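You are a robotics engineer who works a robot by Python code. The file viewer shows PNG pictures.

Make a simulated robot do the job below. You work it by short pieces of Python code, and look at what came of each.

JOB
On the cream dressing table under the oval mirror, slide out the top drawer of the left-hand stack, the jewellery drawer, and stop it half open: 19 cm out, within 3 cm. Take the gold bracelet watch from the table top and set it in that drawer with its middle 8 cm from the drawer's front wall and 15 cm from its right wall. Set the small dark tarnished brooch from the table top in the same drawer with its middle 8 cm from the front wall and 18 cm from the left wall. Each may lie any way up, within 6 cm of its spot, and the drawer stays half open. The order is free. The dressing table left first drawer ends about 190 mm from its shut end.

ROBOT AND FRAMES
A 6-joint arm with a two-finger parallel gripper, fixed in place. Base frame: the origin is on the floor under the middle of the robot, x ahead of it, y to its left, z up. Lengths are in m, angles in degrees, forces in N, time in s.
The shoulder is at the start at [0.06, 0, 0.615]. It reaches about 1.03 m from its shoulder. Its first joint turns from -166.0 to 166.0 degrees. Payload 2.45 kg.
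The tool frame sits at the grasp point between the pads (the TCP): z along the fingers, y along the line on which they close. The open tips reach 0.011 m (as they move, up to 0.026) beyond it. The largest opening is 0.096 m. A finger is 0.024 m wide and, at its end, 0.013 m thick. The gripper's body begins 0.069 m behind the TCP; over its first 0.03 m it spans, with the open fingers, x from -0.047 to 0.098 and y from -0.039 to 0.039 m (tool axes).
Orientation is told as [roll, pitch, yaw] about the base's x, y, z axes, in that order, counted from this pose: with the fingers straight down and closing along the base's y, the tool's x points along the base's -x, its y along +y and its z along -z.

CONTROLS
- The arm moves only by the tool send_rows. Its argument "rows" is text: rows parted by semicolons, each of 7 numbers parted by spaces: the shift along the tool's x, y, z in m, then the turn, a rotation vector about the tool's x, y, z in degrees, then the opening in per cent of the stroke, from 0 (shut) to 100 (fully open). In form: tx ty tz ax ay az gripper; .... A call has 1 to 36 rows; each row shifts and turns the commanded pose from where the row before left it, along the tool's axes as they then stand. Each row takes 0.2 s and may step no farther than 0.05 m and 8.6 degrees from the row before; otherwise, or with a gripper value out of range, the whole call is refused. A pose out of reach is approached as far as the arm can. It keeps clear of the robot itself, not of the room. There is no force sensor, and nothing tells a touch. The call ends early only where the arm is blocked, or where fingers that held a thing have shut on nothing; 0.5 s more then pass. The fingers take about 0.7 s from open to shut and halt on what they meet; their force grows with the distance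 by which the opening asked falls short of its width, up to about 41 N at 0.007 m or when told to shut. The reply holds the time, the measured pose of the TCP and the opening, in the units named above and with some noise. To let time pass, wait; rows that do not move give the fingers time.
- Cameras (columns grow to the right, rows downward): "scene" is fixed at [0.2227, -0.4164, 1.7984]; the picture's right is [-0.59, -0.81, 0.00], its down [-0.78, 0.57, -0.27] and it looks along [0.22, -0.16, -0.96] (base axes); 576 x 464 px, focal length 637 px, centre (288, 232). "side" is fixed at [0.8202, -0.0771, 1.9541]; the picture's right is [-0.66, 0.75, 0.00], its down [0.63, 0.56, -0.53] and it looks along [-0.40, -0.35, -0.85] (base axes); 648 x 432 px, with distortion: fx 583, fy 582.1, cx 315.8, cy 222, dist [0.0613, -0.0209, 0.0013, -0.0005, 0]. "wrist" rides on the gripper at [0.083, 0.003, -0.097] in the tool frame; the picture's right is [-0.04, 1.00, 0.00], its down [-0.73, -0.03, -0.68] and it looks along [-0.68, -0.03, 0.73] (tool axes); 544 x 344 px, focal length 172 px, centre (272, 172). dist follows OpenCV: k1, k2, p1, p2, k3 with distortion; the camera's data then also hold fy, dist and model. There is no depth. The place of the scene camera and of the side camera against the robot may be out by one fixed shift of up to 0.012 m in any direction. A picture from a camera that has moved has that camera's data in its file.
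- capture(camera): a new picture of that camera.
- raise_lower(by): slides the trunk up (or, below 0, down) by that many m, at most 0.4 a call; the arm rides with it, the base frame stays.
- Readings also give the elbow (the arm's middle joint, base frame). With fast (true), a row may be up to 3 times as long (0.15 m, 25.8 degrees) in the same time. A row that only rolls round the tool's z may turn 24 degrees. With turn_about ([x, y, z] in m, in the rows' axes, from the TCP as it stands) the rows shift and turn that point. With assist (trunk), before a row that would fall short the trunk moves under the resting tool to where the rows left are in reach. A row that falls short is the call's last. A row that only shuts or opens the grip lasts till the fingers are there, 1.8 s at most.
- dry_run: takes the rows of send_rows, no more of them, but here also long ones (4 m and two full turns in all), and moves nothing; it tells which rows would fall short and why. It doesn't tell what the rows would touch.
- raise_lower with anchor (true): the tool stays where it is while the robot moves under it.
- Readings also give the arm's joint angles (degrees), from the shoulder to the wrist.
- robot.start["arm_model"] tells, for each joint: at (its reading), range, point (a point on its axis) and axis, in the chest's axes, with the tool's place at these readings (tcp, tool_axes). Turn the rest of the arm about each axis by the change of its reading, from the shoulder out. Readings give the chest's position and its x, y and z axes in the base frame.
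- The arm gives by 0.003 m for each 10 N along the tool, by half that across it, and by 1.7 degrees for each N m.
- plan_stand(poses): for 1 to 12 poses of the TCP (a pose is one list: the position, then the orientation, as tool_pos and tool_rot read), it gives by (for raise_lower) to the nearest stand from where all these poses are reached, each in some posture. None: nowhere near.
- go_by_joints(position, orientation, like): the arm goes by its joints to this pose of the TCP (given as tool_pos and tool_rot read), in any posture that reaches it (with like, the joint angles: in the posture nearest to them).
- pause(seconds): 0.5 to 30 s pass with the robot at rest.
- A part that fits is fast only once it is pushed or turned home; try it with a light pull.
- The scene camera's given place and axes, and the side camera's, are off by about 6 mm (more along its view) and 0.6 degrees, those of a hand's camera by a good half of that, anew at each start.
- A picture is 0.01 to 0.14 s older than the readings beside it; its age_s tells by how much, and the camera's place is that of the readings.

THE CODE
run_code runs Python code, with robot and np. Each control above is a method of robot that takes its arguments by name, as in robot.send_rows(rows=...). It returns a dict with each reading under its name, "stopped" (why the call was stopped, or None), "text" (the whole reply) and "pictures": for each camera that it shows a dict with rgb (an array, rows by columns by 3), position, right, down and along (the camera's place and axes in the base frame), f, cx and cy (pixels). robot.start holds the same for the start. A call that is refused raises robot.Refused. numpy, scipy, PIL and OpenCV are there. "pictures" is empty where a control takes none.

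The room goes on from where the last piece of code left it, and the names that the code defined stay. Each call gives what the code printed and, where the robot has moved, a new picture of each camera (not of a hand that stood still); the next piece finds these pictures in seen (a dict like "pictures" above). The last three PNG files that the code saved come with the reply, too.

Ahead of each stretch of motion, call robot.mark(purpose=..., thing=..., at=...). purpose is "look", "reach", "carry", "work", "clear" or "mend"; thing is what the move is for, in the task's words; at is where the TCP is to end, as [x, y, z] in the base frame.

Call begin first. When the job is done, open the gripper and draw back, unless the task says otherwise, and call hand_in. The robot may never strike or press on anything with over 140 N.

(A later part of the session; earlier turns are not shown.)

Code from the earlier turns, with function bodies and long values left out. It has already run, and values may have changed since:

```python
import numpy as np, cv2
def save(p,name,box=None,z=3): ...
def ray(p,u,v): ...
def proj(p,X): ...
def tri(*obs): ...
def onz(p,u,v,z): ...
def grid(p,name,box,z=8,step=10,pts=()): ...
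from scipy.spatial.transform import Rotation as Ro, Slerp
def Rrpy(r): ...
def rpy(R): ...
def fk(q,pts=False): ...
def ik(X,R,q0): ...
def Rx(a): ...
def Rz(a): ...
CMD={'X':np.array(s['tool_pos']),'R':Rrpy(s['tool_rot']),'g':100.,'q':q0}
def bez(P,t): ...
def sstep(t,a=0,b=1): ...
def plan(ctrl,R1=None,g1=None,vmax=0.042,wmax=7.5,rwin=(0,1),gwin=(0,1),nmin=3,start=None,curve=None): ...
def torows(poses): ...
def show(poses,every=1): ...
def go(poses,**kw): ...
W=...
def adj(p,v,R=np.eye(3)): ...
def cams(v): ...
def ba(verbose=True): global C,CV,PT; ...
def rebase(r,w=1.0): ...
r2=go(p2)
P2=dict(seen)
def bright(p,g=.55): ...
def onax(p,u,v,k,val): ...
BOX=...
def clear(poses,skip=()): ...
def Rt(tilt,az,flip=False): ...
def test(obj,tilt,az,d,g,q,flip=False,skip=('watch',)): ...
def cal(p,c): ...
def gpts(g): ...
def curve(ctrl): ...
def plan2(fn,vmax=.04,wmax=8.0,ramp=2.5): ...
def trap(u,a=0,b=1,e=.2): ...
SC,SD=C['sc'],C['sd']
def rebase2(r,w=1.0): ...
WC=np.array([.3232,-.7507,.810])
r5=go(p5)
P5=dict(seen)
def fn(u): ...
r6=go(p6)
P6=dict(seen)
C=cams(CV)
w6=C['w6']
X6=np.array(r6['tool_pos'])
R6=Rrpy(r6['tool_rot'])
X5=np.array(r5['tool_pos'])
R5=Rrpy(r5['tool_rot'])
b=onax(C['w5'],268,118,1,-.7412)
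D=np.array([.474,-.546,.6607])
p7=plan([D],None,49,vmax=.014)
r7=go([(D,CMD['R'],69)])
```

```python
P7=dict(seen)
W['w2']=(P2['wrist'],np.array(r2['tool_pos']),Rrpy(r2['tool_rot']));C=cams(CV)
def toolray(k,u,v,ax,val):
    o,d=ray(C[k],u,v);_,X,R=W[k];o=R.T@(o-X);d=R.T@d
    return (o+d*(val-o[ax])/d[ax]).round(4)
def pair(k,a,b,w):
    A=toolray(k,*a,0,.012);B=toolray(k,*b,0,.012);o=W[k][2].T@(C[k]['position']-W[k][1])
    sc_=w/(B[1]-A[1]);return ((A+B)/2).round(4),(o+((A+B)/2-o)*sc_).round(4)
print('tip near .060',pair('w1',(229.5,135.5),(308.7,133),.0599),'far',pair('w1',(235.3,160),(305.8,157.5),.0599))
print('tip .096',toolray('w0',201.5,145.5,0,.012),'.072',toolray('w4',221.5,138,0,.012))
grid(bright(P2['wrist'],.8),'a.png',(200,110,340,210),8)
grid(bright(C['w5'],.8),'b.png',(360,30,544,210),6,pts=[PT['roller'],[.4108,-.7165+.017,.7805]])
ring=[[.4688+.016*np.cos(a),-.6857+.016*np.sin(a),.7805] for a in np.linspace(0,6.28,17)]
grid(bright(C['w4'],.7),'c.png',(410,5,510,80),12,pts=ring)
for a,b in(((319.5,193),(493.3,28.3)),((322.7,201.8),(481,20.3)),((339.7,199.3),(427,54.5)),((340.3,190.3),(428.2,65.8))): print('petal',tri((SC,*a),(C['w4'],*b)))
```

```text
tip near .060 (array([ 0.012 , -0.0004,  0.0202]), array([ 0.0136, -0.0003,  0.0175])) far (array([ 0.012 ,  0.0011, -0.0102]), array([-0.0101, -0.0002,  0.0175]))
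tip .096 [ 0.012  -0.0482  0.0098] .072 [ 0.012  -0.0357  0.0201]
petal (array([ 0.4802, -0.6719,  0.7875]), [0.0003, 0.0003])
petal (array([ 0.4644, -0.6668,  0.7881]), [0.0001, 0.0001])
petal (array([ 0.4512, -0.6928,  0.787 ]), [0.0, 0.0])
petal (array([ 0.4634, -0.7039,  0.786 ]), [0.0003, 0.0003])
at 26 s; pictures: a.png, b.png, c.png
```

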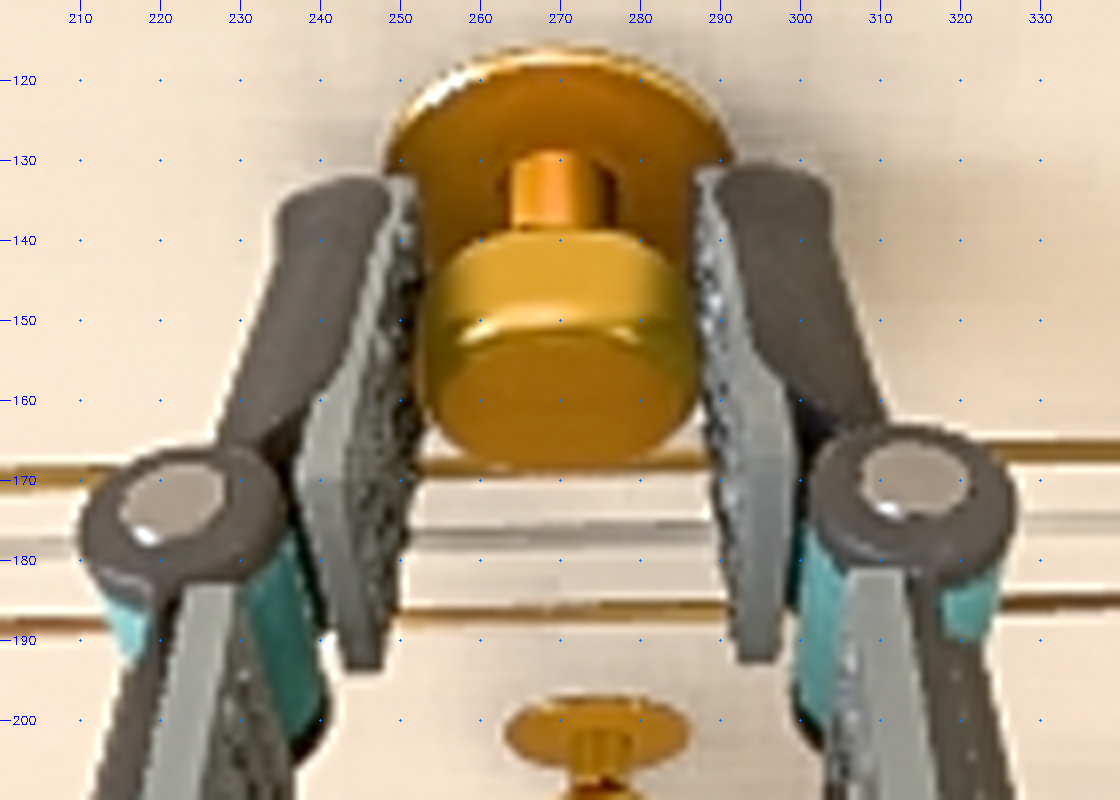

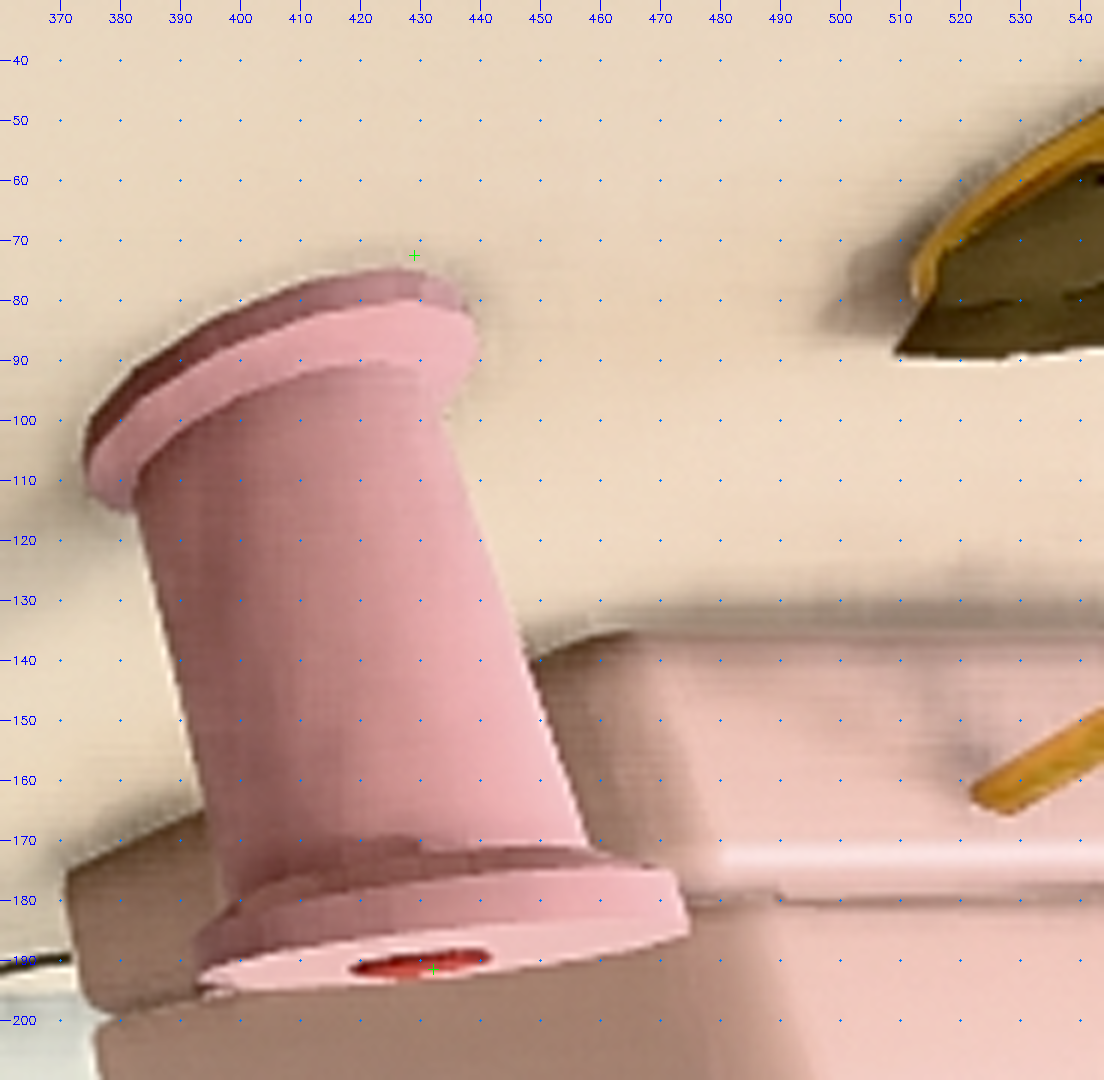

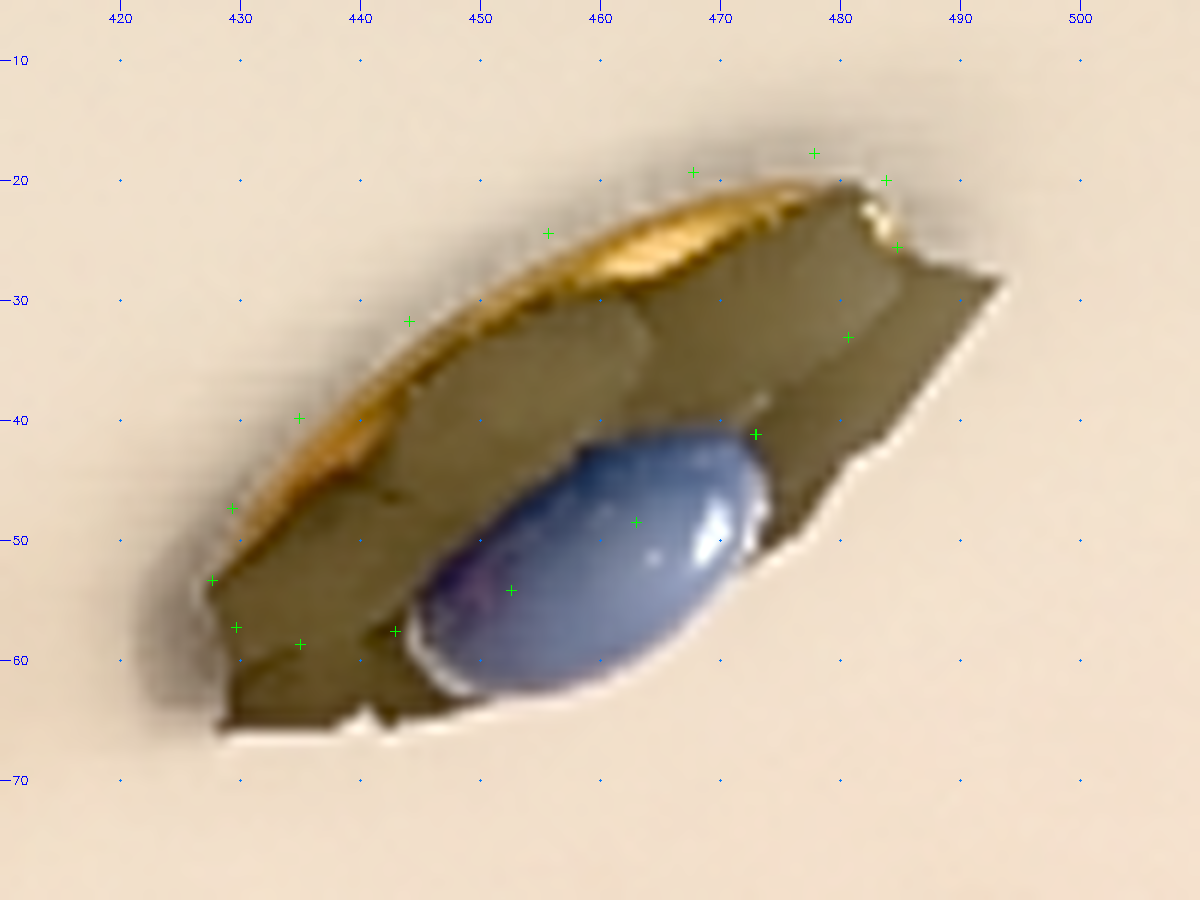

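```python
print('tip .0276',pair('w2',(252,132.3),(287,131.2),.0276))
rebase2(r7,.8)
RB=Rt(32,-93,True)
BC=np.array([.4685,-.6855,.782])
h=np.array([np.cos(np.radians(-93)),np.sin(np.radians(-93)),0])
GB=BC-0.003*h+[0,0,.0007]-RB@np.array([.012,0,.0245])
Bp=GB-0.04*RB[:,2]
print(GB,Bp)
S=CMD['X'].copy();RS=CMD['R'].copy()
BOX['watch']=([.461,-.573,.624],[.499,-.518,.688]);BOX['brooch']=([.45,-.704,.78],[.487,-.667,.798]);BOX['table']=([-1,-1.2,.75],[.82,-.611,.782])
cv=curve([S,S+[-.003,0,.08],[.47,-.525,.86],[.47,-.53,.90],[.472,-.61,.895],Bp])
sl=Slerp([0,1],Ro.from_matrix([RS,RB]))
def fn(u): return cv(u),sl(trap(u,.47,.97)).as_matrix(),69-16*sstep(u,.25,.5)
p8=plan2(fn,vmax=.035,wmax=8)
show(p8);clear(p8)
for i in range(0,len(p8)): clear(p8[i:i+1],skip=('lwall','winder','cup','pinkbox','lever','boxknob','knob'))
clear([(GB,RB,53)])
print(robot.dry_run(rows=torows(p8+[(GB,RB,53)]))['text'])
```

```text
tip .0276 (array([0.012 , 0.0006, 0.0229]), array([0.0102, 0.0005, 0.0259]))
[ 0.46880389 -0.67970151  0.80983621] [ 0.46991324 -0.65853379  0.84375813]
0 [ 0.475 -0.546  0.668] [ 0.51 -0.05 -0.86] 69 [ 61.  30.   0.  81.  31.  55. -70.] 
1 [ 0.474 -0.545  0.688] [ 0.51 -0.05 -0.86] 69 [ 61.  29.   0.  80.  30.  57. -68.] 
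2 [ 0.473 -0.543  0.722] [ 0.51 -0.05 -0.86] 69 [ 61.  27.   0.  76.  29.  61. -66.] 
3 [ 0.472 -0.541  0.756] [ 0.51 -0.05 -0.86] 68 [ 61.  27.   0.  73.  28.  64. -63.] 
4 [ 0.472 -0.54   0.789] [ 0.51 -0.05 -0.86] 59 [ 61.  26.   0.  68.  27.  69. -61.] 
5 [ 0.471 -0.541  0.823] [ 0.51 -0.06 -0.86] 53 [ 61.  27.   0.  63.  26.  73. -58.] 
6 [ 0.471 -0.544  0.841] [ 0.5  -0.12 -0.86] 53 [ 60.  25.   0.  62.  23.  71. -49.] 
7 [ 0.471 -0.548  0.852] [ 0.48 -0.19 -0.86] 53 [ 59.  24.   0.  62.  20.  69. -40.] 
8 [ 0.471 -0.553  0.862] [ 0.45 -0.25 -0.85] 53 [ 58.  24.   0.  61.  16.  68. -31.] 
9 [ 0.471 -0.561  0.871] [ 0.42 -0.31 -0.85] 53 [ 57.  24.   0.  59.  11.  67. -22.] 
10 [ 0.471 -0.571  0.876] [ 0.37 -0.37 -0.85] 53 [ 56.  25.   0.  57.   6.  67. -12.] 
11 [ 0.471 -0.582  0.879] [ 0.32 -0.41 -0.85] 53 [55. 27.  0. 54.  2. 67. -3.] 
12 [ 0.471 -0.594  0.878] [ 0.26 -0.45 -0.85] 53 [54. 29.  0. 51. -3. 69.  6.] 
13 [ 0.471 -0.605  0.876] [ 0.2  -0.49 -0.85] 53 [54. 31.  0. 48. -8. 70. 15.] 
14 [ 0.471 -0.616  0.873] [ 0.13 -0.51 -0.85] 53 [ 53.  34.   0.  44. -12.  73.  23.] 
15 [ 0.471 -0.626  0.868] [ 0.06 -0.52 -0.85] 53 [ 52.  37.   0.  38. -16.  77.  31.] 
16 [ 0.47 -0.64  0.86] [-0.01 -0.53 -0.85] 53 [ 52.  42.   0.  30. -20.  82.  37.] 
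17 [ 0.47  -0.654  0.849] [-0.03 -0.53 -0.85] 53 [ 52.  46.   0.  25. -20.  84.  38.] 
18 [ 0.47  -0.659  0.844] [-0.03 -0.53 -0.85] 53 [ 52.  47.   0.  24. -20.  84.  38.] 
{'table': (0.014, 2), 'front': (0.028, 2), 'rwall': (0.015, 0), 'lwall': (0.273, 0), 'knob': (0.065, 1), 'roller': (0.02, 18), 'winder': (0.17, 18), 'cup': (0.176, 18), 'pinkbox': (0.074, 18), 'lever': (0.057, 18), 'boxknob': (0.102, 18), 'watch': (0.003, 0), 'fwall': (0.021, 1), 'brooch': (0.022, 18)}
{'table': (0.024, 0), 'front': (0.031, 0), 'rwall': (0.015, 0), 'roller': (0.112, 0), 'watch': (0.003, 0), 'fwall': (0.022, 0), 'brooch': (0.083, 0)}
{'table': (0.025, 0), 'front': (0.03, 0), 'rwall': (0.022, 0), 'roller': (0.112, 0), 'watch': (0.004, 0), 'fwall': (0.021, 0), 'brooch': (0.083, 0)}
{'table': (0.014, 0), 'front': (0.028, 0), 'rwall': (0.042, 0), 'roller': (0.111, 0), 'watch': (0.011, 0), 'fwall': (0.028, 0), 'brooch': (0.076, 0)}
{'table': (0.017, 0), 'front': (0.034, 0), 'rwall': (0.069, 0), 'roller': (0.108, 0), 'watch': (0.044, 0), 'fwall': (0.031, 0), 'brooch': (0.073, 0)}
{'table': (0.028, 0), 'front': (0.042, 0), 'rwall': (0.1, 0), 'roller': (0.114, 0), 'watch': (0.076, 0), 'fwall': (0.055, 0), 'brooch': (0.081, 0)}
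{'table': (0.035, 0), 'front': (0.063, 0), 'rwall': (0.131, 0), 'roller': (0.116, 0), 'watch': (0.109, 0), 'fwall': (0.086, 0), 'brooch': (0.086, 0)}
{'table': (0.044, 0), 'front': (0.081, 0), 'rwall': (0.149, 0), 'roller': (0.116, 0), 'watch': (0.128, 0), 'fwall': (0.105, 0), 'brooch': (0.086, 0)}
{'table': (0.052, 0), 'front': (0.093, 0), 'rwall': (0.161, 0), 'roller': (0.117, 0), 'watch': (0.139, 0), 'fwall': (0.117, 0), 'brooch': (0.086, 0)}
{'table': (0.059, 0), 'front': (0.105, 0), 'rwall': (0.171, 0), 'roller': (0.11, 0), 'watch': (0.149, 0), 'fwall': (0.13, 0), 'brooch': (0.086, 0)}
{'table': (0.065, 0), 'front': (0.119, 0), 'rwall': (0.181, 0), 'roller': (0.102, 0), 'watch': (0.157, 0), 'fwall': (0.142, 0), 'brooch': (0.086, 0)}
{'table': (0.069, 0), 'front': (0.131, 0), 'rwall': (0.189, 0), 'roller': (0.093, 0), 'watch': (0.162, 0), 'fwall': (0.153, 0), 'brooch': (0.084, 0)}
{'table': (0.071, 0), 'front': (0.143, 0), 'rwall': (0.19, 0), 'roller': (0.083, 0), 'watch': (0.165, 0), 'fwall': (0.163, 0), 'brooch': (0.08, 0)}
{'table': (0.071, 0), 'front': (0.149, 0), 'rwall': (0.187, 0), 'roller': (0.073, 0), 'watch': (0.165, 0), 'fwall': (0.172, 0), 'brooch': (0.076, 0)}
{'table': (0.069, 0), 'front': (0.148, 0), 'rwall': (0.184, 0), 'roller': (0.064, 0), 'watch': (0.164, 0), 'fwall': (0.179, 0), 'brooch': (0.071, 0)}
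{'table': (0.065, 0), 'front': (0.145, 0), 'rwall': (0.18, 0), 'roller': (0.056, 0), 'watch': (0.163, 0), 'fwall': (0.176, 0), 'brooch': (0.065, 0)}
{'table': (0.06, 0), 'front': (0.143, 0), 'rwall': (0.176, 0), 'roller': (0.048, 0), 'watch': (0.163, 0), 'fwall': (0.173, 0), 'brooch': (0.057, 0)}
{'table': (0.052, 0), 'front': (0.139, 0), 'rwall': (0.17, 0), 'roller': (0.038, 0), 'watch': (0.162, 0), 'fwall': (0.168, 0), 'brooch': (0.045, 0)}
{'table': (0.041, 0), 'front': (0.135, 0), 'rwall': (0.162, 0), 'roller': (0.025, 0), 'watch': (0.158, 0), 'fwall': (0.161, 0), 'brooch': (0.028, 0)}
{'table': (0.036, 0), 'front': (0.133, 0), 'rwall': (0.159, 0), 'roller': (0.02, 0), 'watch': (0.157, 0), 'fwall': (0.158, 0), 'brooch': (0.022, 0)}
{'table': (0.002, 0), 'front': (0.118, 0), 'rwall': (0.139, 0), 'lwall': (0.274, 0), 'knob': (0.177, 0), 'roller': (0.001, 0), 'winder': (0.155, 0), 'cup': (0.162, 0), 'pinkbox': (0.053, 0), 'lever': (0.039, 0), 'boxknob': (0.092, 0), 'watch': (0.142, 0), 'fwall': (0.139, 0), 'brooch': (0.006, 0)}
every row is in reach
at 26 s; pictures: scene, wrist, side
```

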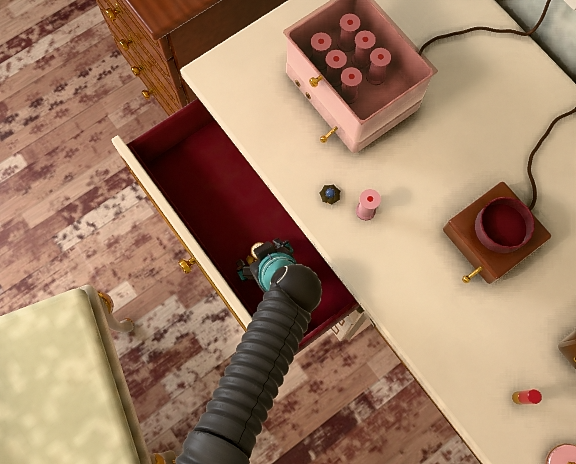

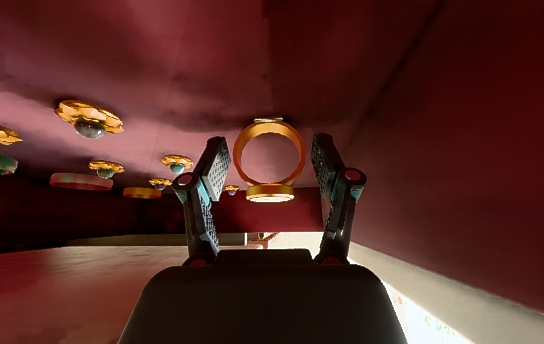

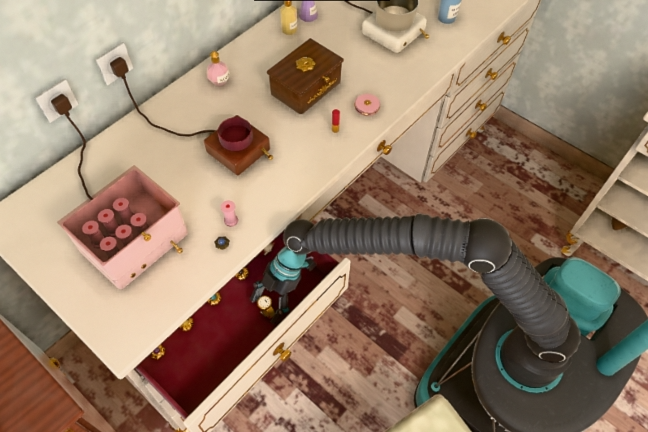

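```python
def fn(u): return cv(u),sl(trap(u,.47,.97)).as_matrix(),69-18*sstep(u,.25,.5)
p8=plan2(fn,vmax=.035,wmax=8)
robot.mark(purpose="reach",thing="small dark tarnished brooch",at=GB.round(3).tolist())
r8=go(p8)
```

```text
clock: 30.5
tool_pos: [0.4694, -0.6585, 0.8428]
tool_rot: [0.2, -32.2, -93.1]
grip_width: 0.0487
joint angles: [52.5, 46.4, 0.0, 25.4, -20.3, 83.0, 38.4]
elbow: [0.2604, -0.2616, 0.8732]
joints allow a turn about the tool's z of: [130.0, -210.0]
trunk travel left (down, up): [-0.15, 0.0]
chest position: [0.0006, -0.0008, 0.6142]
chest axes: [[1.0, 0.0, -0.0001], [0.0, 1.0, 0.0002], [0.0001, -0.0002, 1.0]]
stopped None err [-0.0005  0.     -0.001 ] [-0.21 -0.16  0.01]
at 30 s; pictures: scene, wrist, side
```

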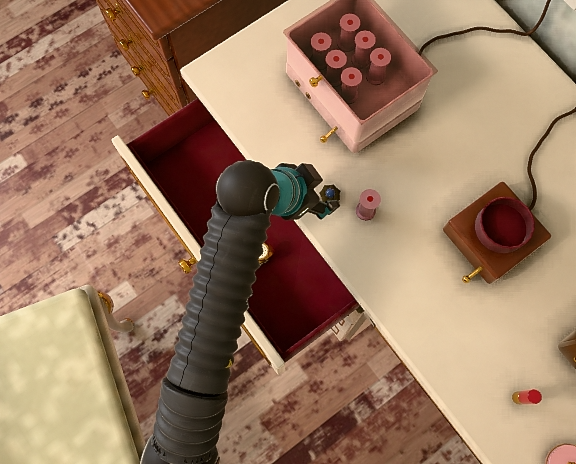

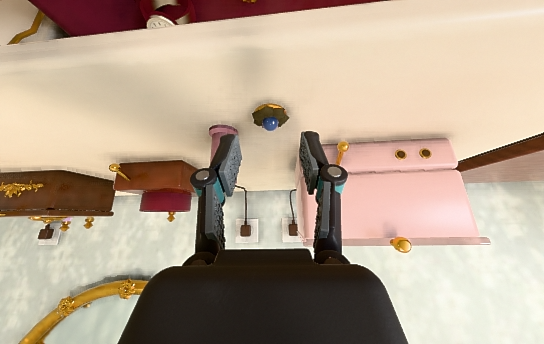

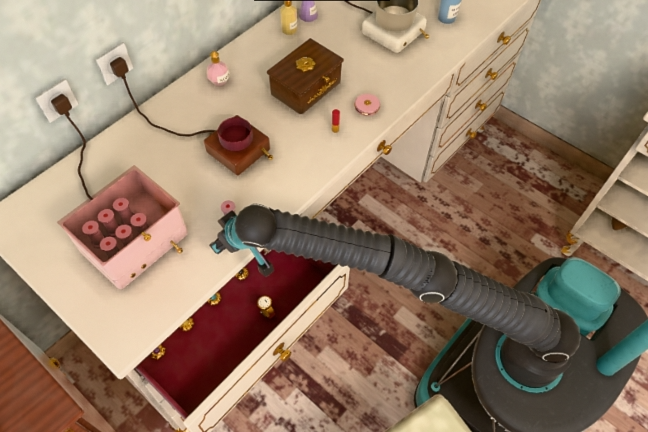

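```python
P8=dict(seen)
W['w8']=(P8['wrist'],np.array(r8['tool_pos']),Rrpy(r8['tool_rot']));C=cams(CV)
ring=[[.4685+.016*np.cos(a),-.6855+.016*np.sin(a),.782] for a in np.linspace(0,3.14,7)]
tipc=[W['w8'][1]+W['w8'][2]@np.array([.012,sg*.0244,.0225]) for sg in(-1,1)]
grid(bright(C['w8'],.8),'a.png',(225,90,320,150),14,5,pts=ring+[PT['brooch']]+tipc)
grid(bright(C['w8'],.8),'b.png',(90,110,360,200),5,pts=[PT['rollerlever'],PT['winderlever']])
```

```text
at 30 s; pictures: a.png, b.png
```

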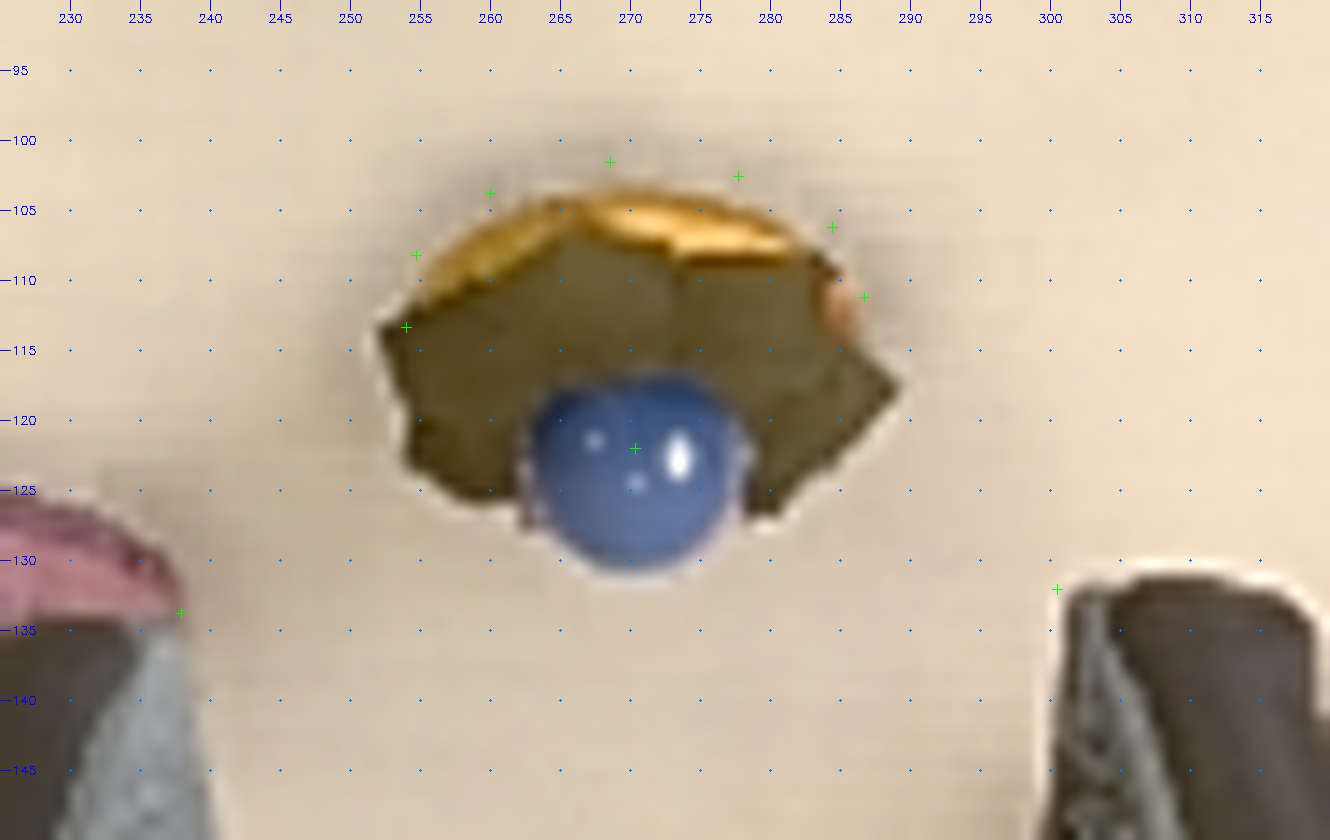

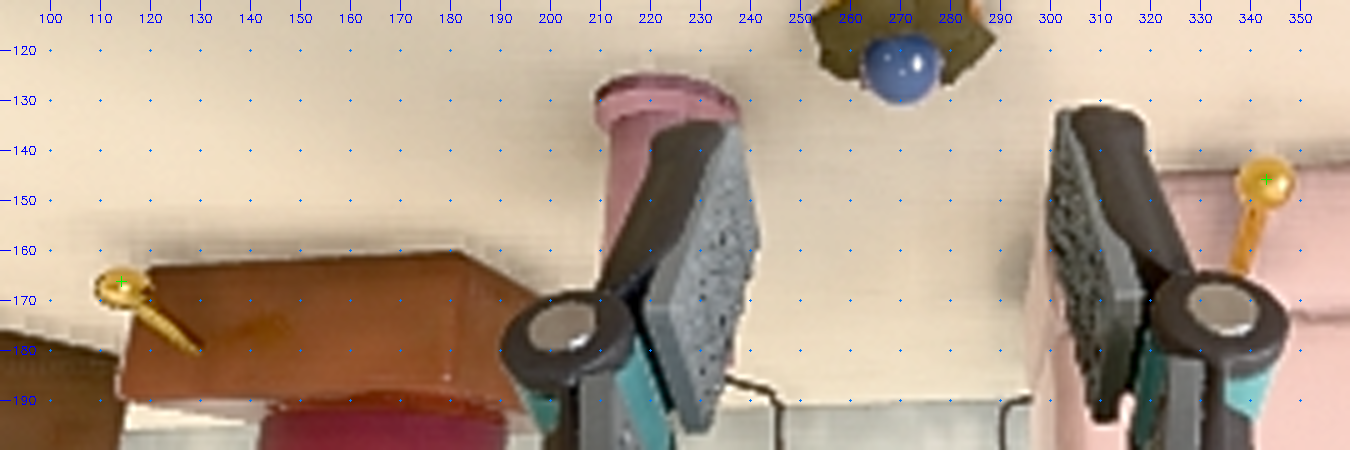

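```python
rebase2(r8,.8)
GB2=GB+[0,-.0005,-.0003]
p9=plan([GB2],RB,51,vmax=.015)
r9=go(p9)
P9={'wrist':robot.capture(camera='wrist')['pictures']['wrist']}
W['w9']=(P9['wrist'],np.array(r9['tool_pos']),Rrpy(r9['tool_rot']));C=cams(CV)
grid(bright(C['w9'],.8),'a.png',(205,100,335,190),10,5,pts=ring+[PT['brooch']])
```

```text
clock: 32.1
tool_pos: [0.4708, -0.6799, 0.8107]
tool_rot: [-0.4, -31.9, -92.6]
grip_width: 0.0487
joint angles: [53.5, 49.2, 0.0, 25.2, -20.1, 80.6, 38.1]
elbow: [0.2621, -0.2736, 0.8536]
joints allow a turn about the tool's z of: [130.0, -210.0]
trunk travel left (down, up): [-0.15, 0.0]
chest position: [0.0006, -0.0008, 0.6142]
chest axes: [[1.0, 0.0, -0.0001], [0.0, 1.0, 0.0002], [0.0001, -0.0002, 1.0]]
stopped None err [0.002  0.0003 0.0012] [0.12 0.33 0.19]
at 32 s; pictures: scene, wrist, side, a.png
```

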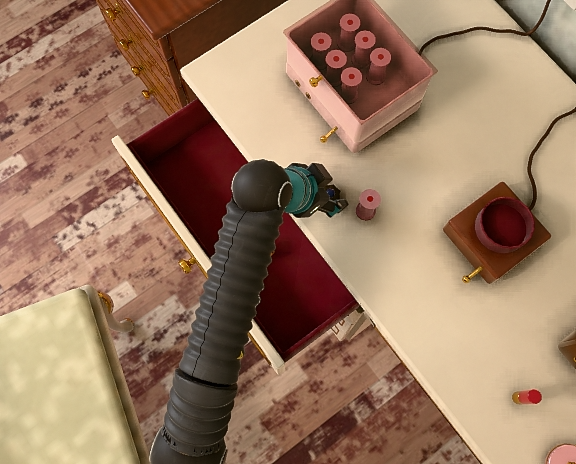

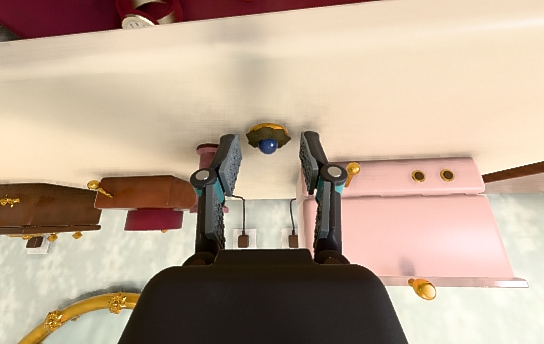

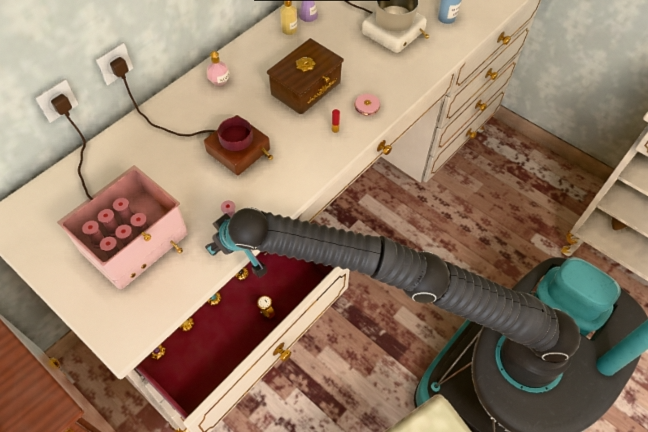

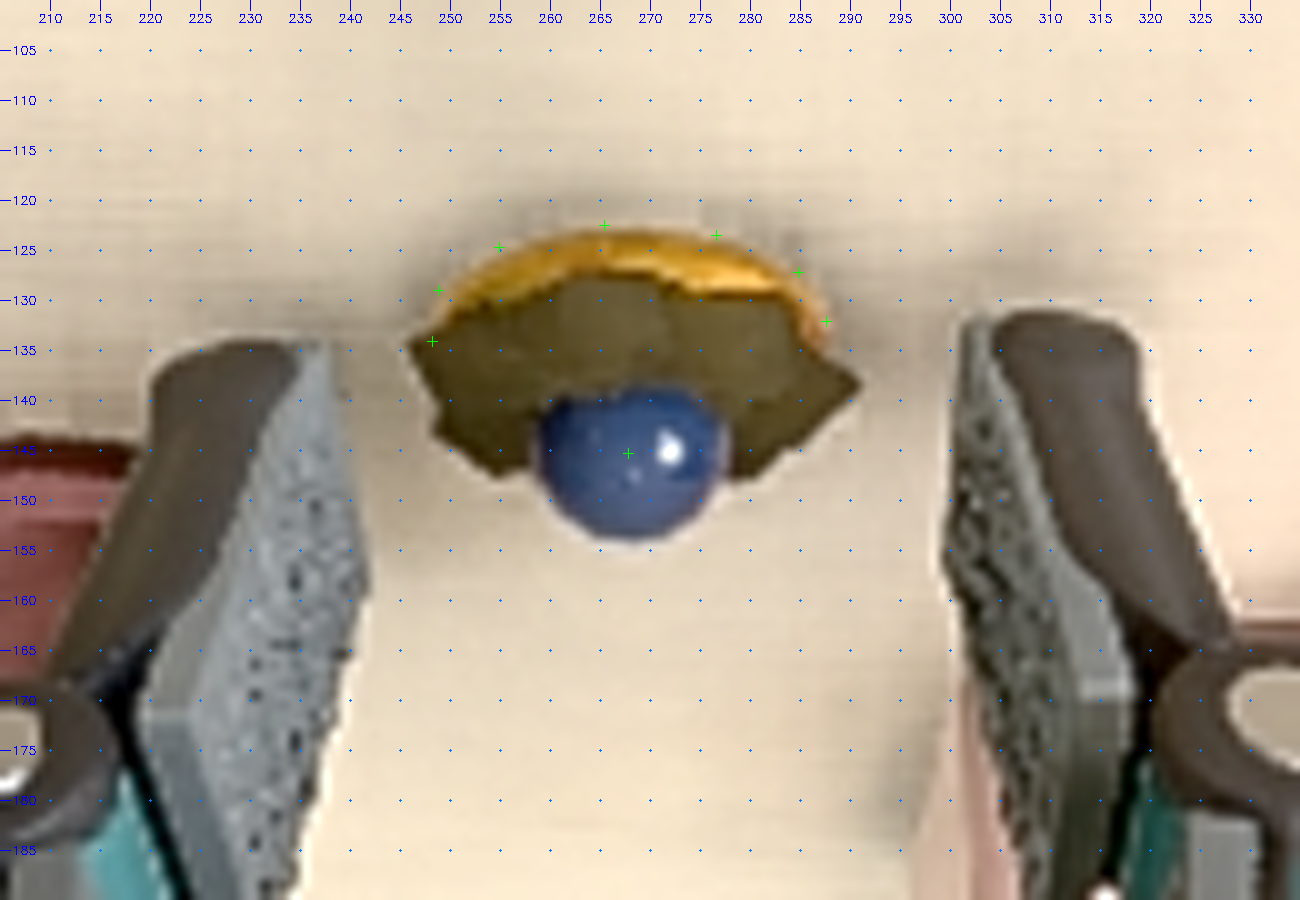

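```python
GB3=GB2+[-.0007,0,-.001]
r10=go([(GB3,RB,46),(GB3,RB,26)])
P10={'wrist':robot.capture(camera='wrist')['pictures']['wrist']}
W['w10']=(P10['wrist'],np.array(r10['tool_pos']),Rrpy(r10['tool_rot']));C=cams(CV)
grid(bright(C['w10'],.8),'a.png',(205,100,335,190),10,5,pts=ring+[PT['brooch']])
```

```text
clock: 33.0
tool_pos: [0.4697, -0.68, 0.8089]
tool_rot: [-0.4, -31.9, -92.6]
grip_width: 0.0398
joint angles: [53.5, 48.7, 0.0, 26.3, -20.1, 80.1, 38.3]
elbow: [0.2618, -0.2732, 0.8588]
joints allow a turn about the tool's z of: [130.0, -210.0]
trunk travel left (down, up): [-0.15, 0.0]
chest position: [0.0007, -0.0009, 0.6142]
chest axes: [[1.0, 0.0, -0.0001], [0.0, 1.0, 0.0003], [0.0001, -0.0003, 1.0]]
stopped None err [0.0016 0.0002 0.0004] [0.12 0.33 0.19]
at 33 s; pictures: scene, wrist, side, a.png
```

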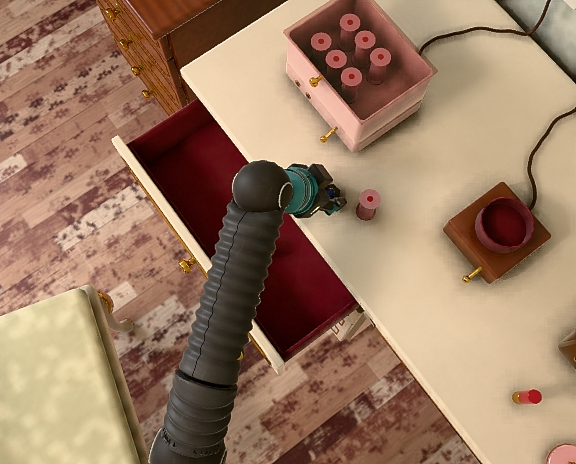

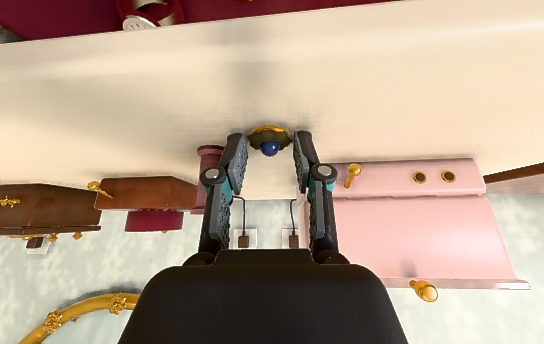

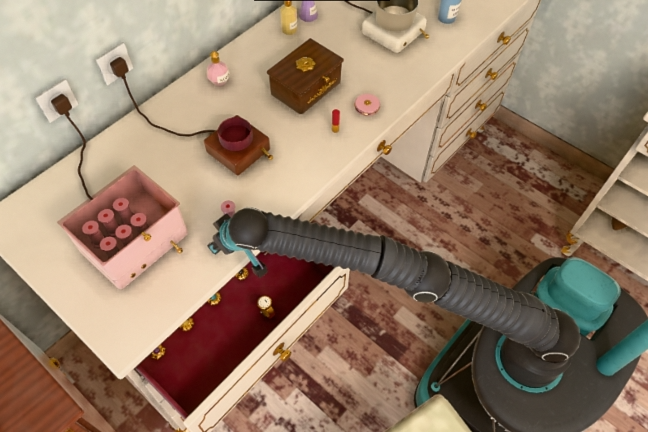

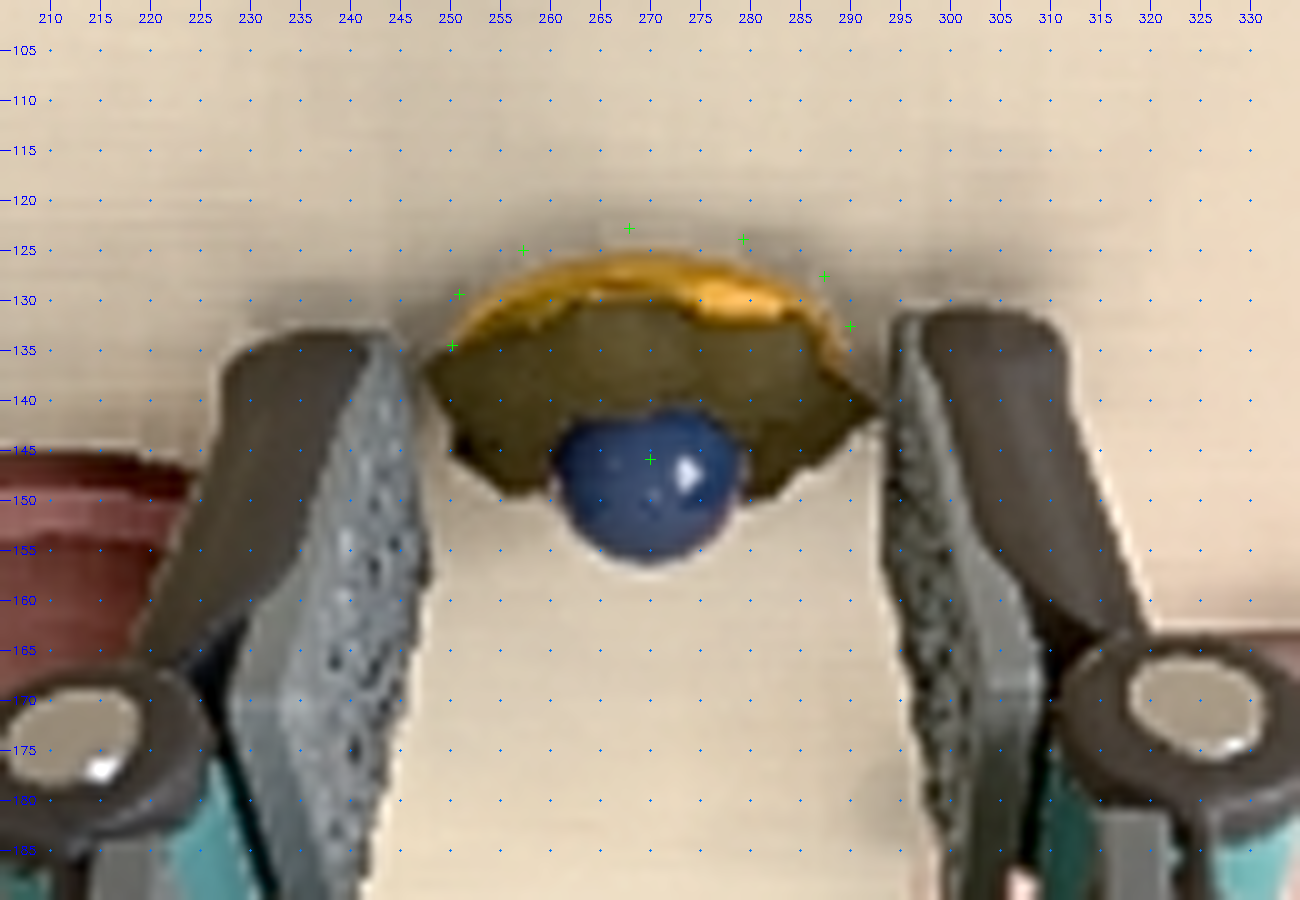

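```python
a=cv2.resize(P6['wrist']['rgb'][180:208,250:292].astype(np.float32).mean(2),None,fx=8,fy=8,interpolation=cv2.INTER_CUBIC)
b=cv2.resize(P7['wrist']['rgb'][175:213,245:297].astype(np.float32).mean(2),None,fx=8,fy=8,interpolation=cv2.INTER_CUBIC)
print('watch shift at release px',np.array(cv2.minMaxLoc(cv2.matchTemplate(b,a,cv2.TM_CCOEFF_NORMED))[3])/8-5)
rebase2(r10,.8)
S=CMD['X'].copy();RS=CMD['R'].copy()
bt=RS.T@(np.array([.469,-.6855,.782])-S)
RD=Rt(18,-6,True)
D=np.array([.595,-.547,.6258+.0048])-RD@bt
H=D+[0,.002,.03]
print(bt,D)
cv=curve([S,S+[0,.02,.06],[.50,-.58,.89],[.59,-.53,.90],[.595,-.535,.83],H])
sl=Slerp([0,1],Ro.from_matrix([RS,RD]))
def fn(u): return cv(u),sl(trap(u,.06,.6)).as_matrix(),26
p11=plan2(fn,vmax=.035,wmax=7.5)
show(p11);clear(p11,skip=('brooch',))
for i in range(0,len(p11),2): clear(p11[i:i+1],skip=('lwall','winder','cup','pinkbox','lever','boxknob','knob','brooch'))
clear([(D,RD,58)])
print(robot.dry_run(rows=torows(p11+[(D,RD,26)]))['text'])
```

```text
watch shift at release px [-0.25  -0.875]
[9.54041269e-03 1.82917644e-05 2.56638732e-02] [ 0.59613473 -0.54713766  0.65795594]
0 [ 0.47  -0.678  0.815] [-0.03 -0.53 -0.85] 26 [ 53.  49.   0.  25. -20.  81.  38.] 
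1 [ 0.472 -0.667  0.833] [-0.03 -0.53 -0.85] 26 [ 53.  49.   0.  22. -20.  84.  37.] 
2 [ 0.479 -0.65   0.849] [ 0.02 -0.52 -0.86] 26 [ 52.  46.   0.  24. -18.  84.  32.] 
3 [ 0.485 -0.639  0.857] [ 0.07 -0.5  -0.87] 26 [ 52.  44.   0.  26. -15.  83.  25.] 
4 [ 0.491 -0.629  0.863] [ 0.12 -0.47 -0.88] 26 [ 52.  43.   0.  27. -11.  83.  18.] 
5 [ 0.498 -0.619  0.867] [ 0.16 -0.44 -0.89] 26 [52. 43.  0. 27. -8. 84. 11.] 
6 [ 0.505 -0.609  0.871] [ 0.2  -0.4  -0.89] 26 [52. 43.  0. 25. -5. 86.  4.] 
7 [ 0.514 -0.599  0.873] [ 0.23 -0.36 -0.9 ] 26 [52. 45.  0. 22. -2. 88. -3.] 
8 [ 0.523 -0.589  0.874] [ 0.26 -0.31 -0.91] 26 [52. 49.  0. 11.  1. 95. -9.] 
9 [ 0.532 -0.58   0.874] [ 0.29 -0.26 -0.92] 26 [ 52.  49.   0.  11.   4.  96. -15.] NO IK
10 [ 0.541 -0.571  0.871] [ 0.3  -0.21 -0.93] 26 [ 52.  50.   0.  11.   6.  96. -21.] NO IK
11 [ 0.551 -0.563  0.867] [ 0.31 -0.15 -0.94] 26 [ 51.  50.   0.  11.   9.  97. -27.] NO IK
12 [ 0.56  -0.556  0.86 ] [ 0.31 -0.1  -0.94] 26 [ 51.  51.   0.  11.  11.  98. -33.] NO IK
13 [ 0.572 -0.548  0.846] [ 0.31 -0.05 -0.95] 26 [ 51.  52.   0.  11.  13.  98. -39.] NO IK
14 [ 0.585 -0.542  0.816] [ 0.31 -0.03 -0.95] 26 [ 50.  54.   0.  11.  13.  99. -40.] NO IK
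15 [ 0.592 -0.54   0.783] [ 0.31 -0.03 -0.95] 26 [ 49.  51.   0.  21.  12.  94. -41.] 
16 [ 0.595 -0.541  0.749] [ 0.31 -0.03 -0.95] 26 [ 49.  47.   0.  34.  12.  85. -43.] 
17 [ 0.596 -0.543  0.715] [ 0.31 -0.03 -0.95] 26 [ 49.  46.   0.  42.  12.  79. -44.] 
18 [ 0.596 -0.545  0.695] [ 0.31 -0.03 -0.95] 26 [ 49.  46.   0.  45.  13.  76. -45.] 
19 [ 0.596 -0.545  0.688] [ 0.31 -0.03 -0.95] 26 [ 49.  46.   0.  46.  13.  75. -45.] 
{'table': (0.005, 0), 'front': (0.04, 18), 'rwall': (0.152, 0), 'lwall': (0.155, 17), 'knob': (0.073, 19), 'roller': (0.015, 0), 'winder': (0.166, 0), 'cup': (0.173, 0), 'pinkbox': (0.055, 0), 'lever': (0.051, 0), 'boxknob': (0.092, 0), 'watch': (0.047, 19), 'fwall': (0.038, 19)}
{'table': (0.005, 0), 'front': (0.121, 0), 'rwall': (0.152, 0), 'roller': (0.015, 0), 'watch': (0.146, 0), 'fwall': (0.143, 0)}
{'table': (0.039, 0), 'front': (0.136, 0), 'rwall': (0.178, 0), 'roller': (0.036, 0), 'watch': (0.154, 0), 'fwall': (0.162, 0)}
{'table': (0.052, 0), 'front': (0.145, 0), 'rwall': (0.197, 0), 'roller': (0.06, 0), 'watch': (0.155, 0), 'fwall': (0.175, 0)}
{'table': (0.061, 0), 'front': (0.155, 0), 'rwall': (0.216, 0), 'roller': (0.089, 0), 'watch': (0.158, 0), 'fwall': (0.178, 0)}
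{'table': (0.065, 0), 'front': (0.146, 0), 'rwall': (0.226, 0), 'roller': (0.118, 0), 'watch': (0.16, 0), 'fwall': (0.163, 0)}
{'table': (0.065, 0), 'front': (0.128, 0), 'rwall': (0.23, 0), 'roller': (0.143, 0), 'watch': (0.16, 0), 'fwall': (0.148, 0)}
{'table': (0.059, 0), 'front': (0.108, 0), 'rwall': (0.231, 0), 'roller': (0.152, 0), 'watch': (0.154, 0), 'fwall': (0.13, 0)}
{'table': (0.044, 0), 'front': (0.068, 0), 'rwall': (0.216, 0), 'roller': (0.155, 0), 'watch': (0.128, 0), 'fwall': (0.085, 0)}
{'table': (0.036, 0), 'front': (0.05, 0), 'rwall': (0.181, 0), 'roller': (0.152, 0), 'watch': (0.095, 0), 'fwall': (0.048, 0)}
{'table': (0.025, 0), 'front': (0.04, 0), 'rwall': (0.161, 0), 'roller': (0.15, 0), 'watch': (0.053, 0), 'fwall': (0.041, 0)}
{'table': (0.02, 0), 'front': (0.037, 0), 'rwall': (0.152, 0), 'lwall': (0.151, 0), 'knob': (0.061, 0), 'roller': (0.143, 0), 'winder': (0.292, 0), 'cup': (0.297, 0), 'pinkbox': (0.167, 0), 'lever': (0.135, 0), 'boxknob': (0.155, 0), 'watch': (0.017, 0), 'fwall': (0.028, 0), 'brooch': (0.093, 0)}
would fall short: row 10, 11, 12, 13, 14 (row 10: the arm is stretched; short by 0.007 m and 4.0 degrees; another posture of the arm reaches the last pose; with assist the robot looks for a place from which the rows are in reach)
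at 33 s; pictures: scene, wrist, side
```

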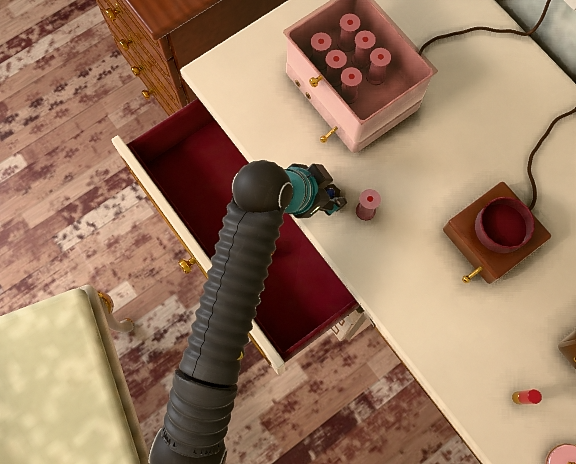

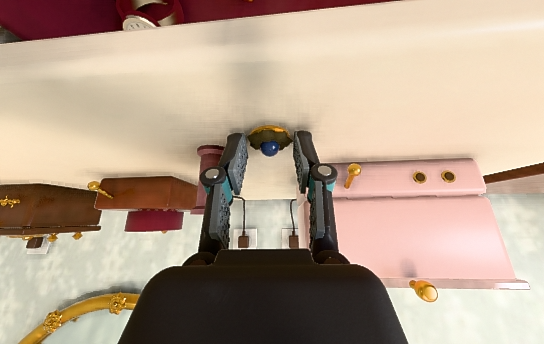

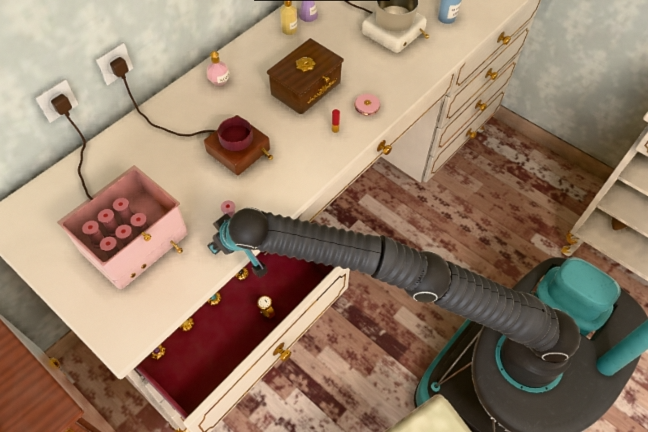

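```python
cv=curve([S,S+[.002,.03,.05],[.485,-.58,.865],[.56,-.53,.865],[.595,-.535,.80],H])
dR=Ro.from_matrix(RS@RB.T).as_rotvec()
def fn(u): return cv(u),Ro.from_rotvec(dR*(1-u)).as_matrix()@Rt(32-14*trap(u,.55,1),-93+87*trap(u,.06,.58),True),26
p11=plan2(fn,vmax=.035,wmax=7.8)
show(p11);clear(p11,skip=('brooch',))
for i in range(1,len(p11)): clear(p11[i:i+1],skip=('lwall','rwall','winder','cup','pinkbox','lever','boxknob','knob','brooch'))
print(robot.dry_run(rows=torows(p11+[(D,RD,26)]))['text'])
```

```text
0 [ 0.47  -0.676  0.815] [-0.03 -0.53 -0.85] 26 [ 53.  48.   0.  26. -20.  81.  38.] 
1 [ 0.472 -0.662  0.829] [-0.03 -0.53 -0.85] 26 [ 53.  46.   0.  28. -20.  81.  39.] 
2 [ 0.477 -0.645  0.841] [ 0.04 -0.53 -0.85] 26 [ 52.  41.   0.  37. -17.  76.  33.] 
3 [ 0.481 -0.634  0.845] [ 0.11 -0.52 -0.85] 26 [ 53.  37.   0.  42. -14.  72.  26.] 
4 [ 0.486 -0.624  0.849] [ 0.18 -0.5  -0.85] 26 [ 53.  35.   0.  46. -10.  69.  18.] 
5 [ 0.491 -0.613  0.851] [ 0.24 -0.47 -0.85] 26 [53. 33.  0. 48. -5. 67. 10.] 
6 [ 0.498 -0.603  0.852] [ 0.3  -0.43 -0.85] 26 [54. 32.  0. 50. -1. 66.  1.] 
7 [ 0.505 -0.594  0.852] [ 0.36 -0.39 -0.85] 26 [54. 31.  0. 51.  4. 66. -7.] 
8 [ 0.512 -0.584  0.851] [ 0.4  -0.34 -0.85] 26 [ 55.  31.   0.  51.   8.  67. -16.] 
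9 [ 0.521 -0.576  0.849] [ 0.45 -0.28 -0.85] 26 [ 55.  32.   0.  51.  13.  68. -24.] 
10 [ 0.529 -0.568  0.845] [ 0.48 -0.22 -0.85] 26 [ 55.  32.   0.  50.  17.  70. -32.] 
11 [ 0.537 -0.561  0.84 ] [ 0.5  -0.15 -0.85] 26 [ 55.  34.   0.  48.  20.  73. -40.] 
12 [ 0.548 -0.554  0.832] [ 0.52 -0.09 -0.85] 26 [ 55.  36.   0.  46.  23.  76. -47.] 
13 [ 0.567 -0.544  0.81 ] [ 0.51 -0.05 -0.86] 26 [ 54.  37.   0.  47.  23.  75. -50.] 
14 [ 0.582 -0.54   0.781] [ 0.46 -0.05 -0.89] 26 [ 52.  40.   0.  46.  20.  75. -47.] 
15 [ 0.591 -0.541  0.748] [ 0.39 -0.04 -0.92] 26 [ 50.  42.   0.  45.  17.  76. -46.] 
16 [ 0.595 -0.543  0.715] [ 0.33 -0.03 -0.94] 26 [ 49.  45.   0.  45.  14.  76. -45.] 
17 [ 0.596 -0.545  0.695] [ 0.31 -0.03 -0.95] 26 [ 49.  46.   0.  46.  13.  75. -45.] 
18 [ 0.596 -0.545  0.688] [ 0.31 -0.03 -0.95] 26 [ 49.  46.   0.  46.  13.  75. -45.] 
{'table': (0.004, 0), 'front': (0.04, 17), 'rwall': (0.152, 0), 'lwall': (0.155, 17), 'knob': (0.073, 18), 'roller': (0.015, 0), 'winder': (0.167, 0), 'cup': (0.174, 0), 'pinkbox': (0.056, 0), 'lever': (0.051, 0), 'boxknob': (0.093, 0), 'watch': (0.047, 18), 'fwall': (0.038, 18)}
{'table': (0.019, 0), 'front': (0.124, 0), 'roller': (0.022, 0), 'watch': (0.146, 0), 'fwall': (0.147, 0)}
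{'table': (0.031, 0), 'front': (0.124, 0), 'roller': (0.038, 0), 'watch': (0.144, 0), 'fwall': (0.151, 0)}
{'table': (0.035, 0), 'front': (0.124, 0), 'roller': (0.049, 0), 'watch': (0.142, 0), 'fwall': (0.152, 0)}
{'table': (0.039, 0), 'front': (0.124, 0), 'roller': (0.061, 0), 'watch': (0.141, 0), 'fwall': (0.154, 0)}
{'table': (0.041, 0), 'front': (0.125, 0), 'roller': (0.074, 0), 'watch': (0.14, 0), 'fwall': (0.155, 0)}
{'table': (0.042, 0), 'front': (0.125, 0), 'roller': (0.088, 0), 'watch': (0.139, 0), 'fwall': (0.156, 0)}
{'table': (0.043, 0), 'front': (0.125, 0), 'roller': (0.102, 0), 'watch': (0.138, 0), 'fwall': (0.154, 0)}
{'table': (0.042, 0), 'front': (0.124, 0), 'roller': (0.114, 0), 'watch': (0.138, 0), 'fwall': (0.145, 0)}
{'table': (0.041, 0), 'front': (0.12, 0), 'roller': (0.122, 0), 'watch': (0.135, 0), 'fwall': (0.136, 0)}
{'table': (0.04, 0), 'front': (0.11, 0), 'roller': (0.129, 0), 'watch': (0.133, 0), 'fwall': (0.127, 0)}
{'table': (0.039, 0), 'front': (0.1, 0), 'roller': (0.129, 0), 'watch': (0.13, 0), 'fwall': (0.117, 0)}
{'table': (0.038, 0), 'front': (0.088, 0), 'roller': (0.127, 0), 'watch': (0.126, 0), 'fwall': (0.106, 0)}
{'table': (0.041, 0), 'front': (0.068, 0), 'roller': (0.135, 0), 'watch': (0.116, 0), 'fwall': (0.082, 0)}
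{'table': (0.042, 0), 'front': (0.056, 0), 'roller': (0.142, 0), 'watch': (0.104, 0), 'fwall': (0.058, 0)}
{'table': (0.037, 0), 'front': (0.048, 0), 'roller': (0.147, 0), 'watch': (0.094, 0), 'fwall': (0.047, 0)}
{'table': (0.03, 0), 'front': (0.04, 0), 'roller': (0.15, 0), 'watch': (0.071, 0), 'fwall': (0.042, 0)}
{'table': (0.025, 0), 'front': (0.04, 0), 'roller': (0.15, 0), 'watch': (0.053, 0), 'fwall': (0.041, 0)}
{'table': (0.025, 0), 'front': (0.04, 0), 'roller': (0.149, 0), 'watch': (0.047, 0), 'fwall': (0.038, 0)}
every row is in reach
at 33 s; pictures: scene, wrist, side
```

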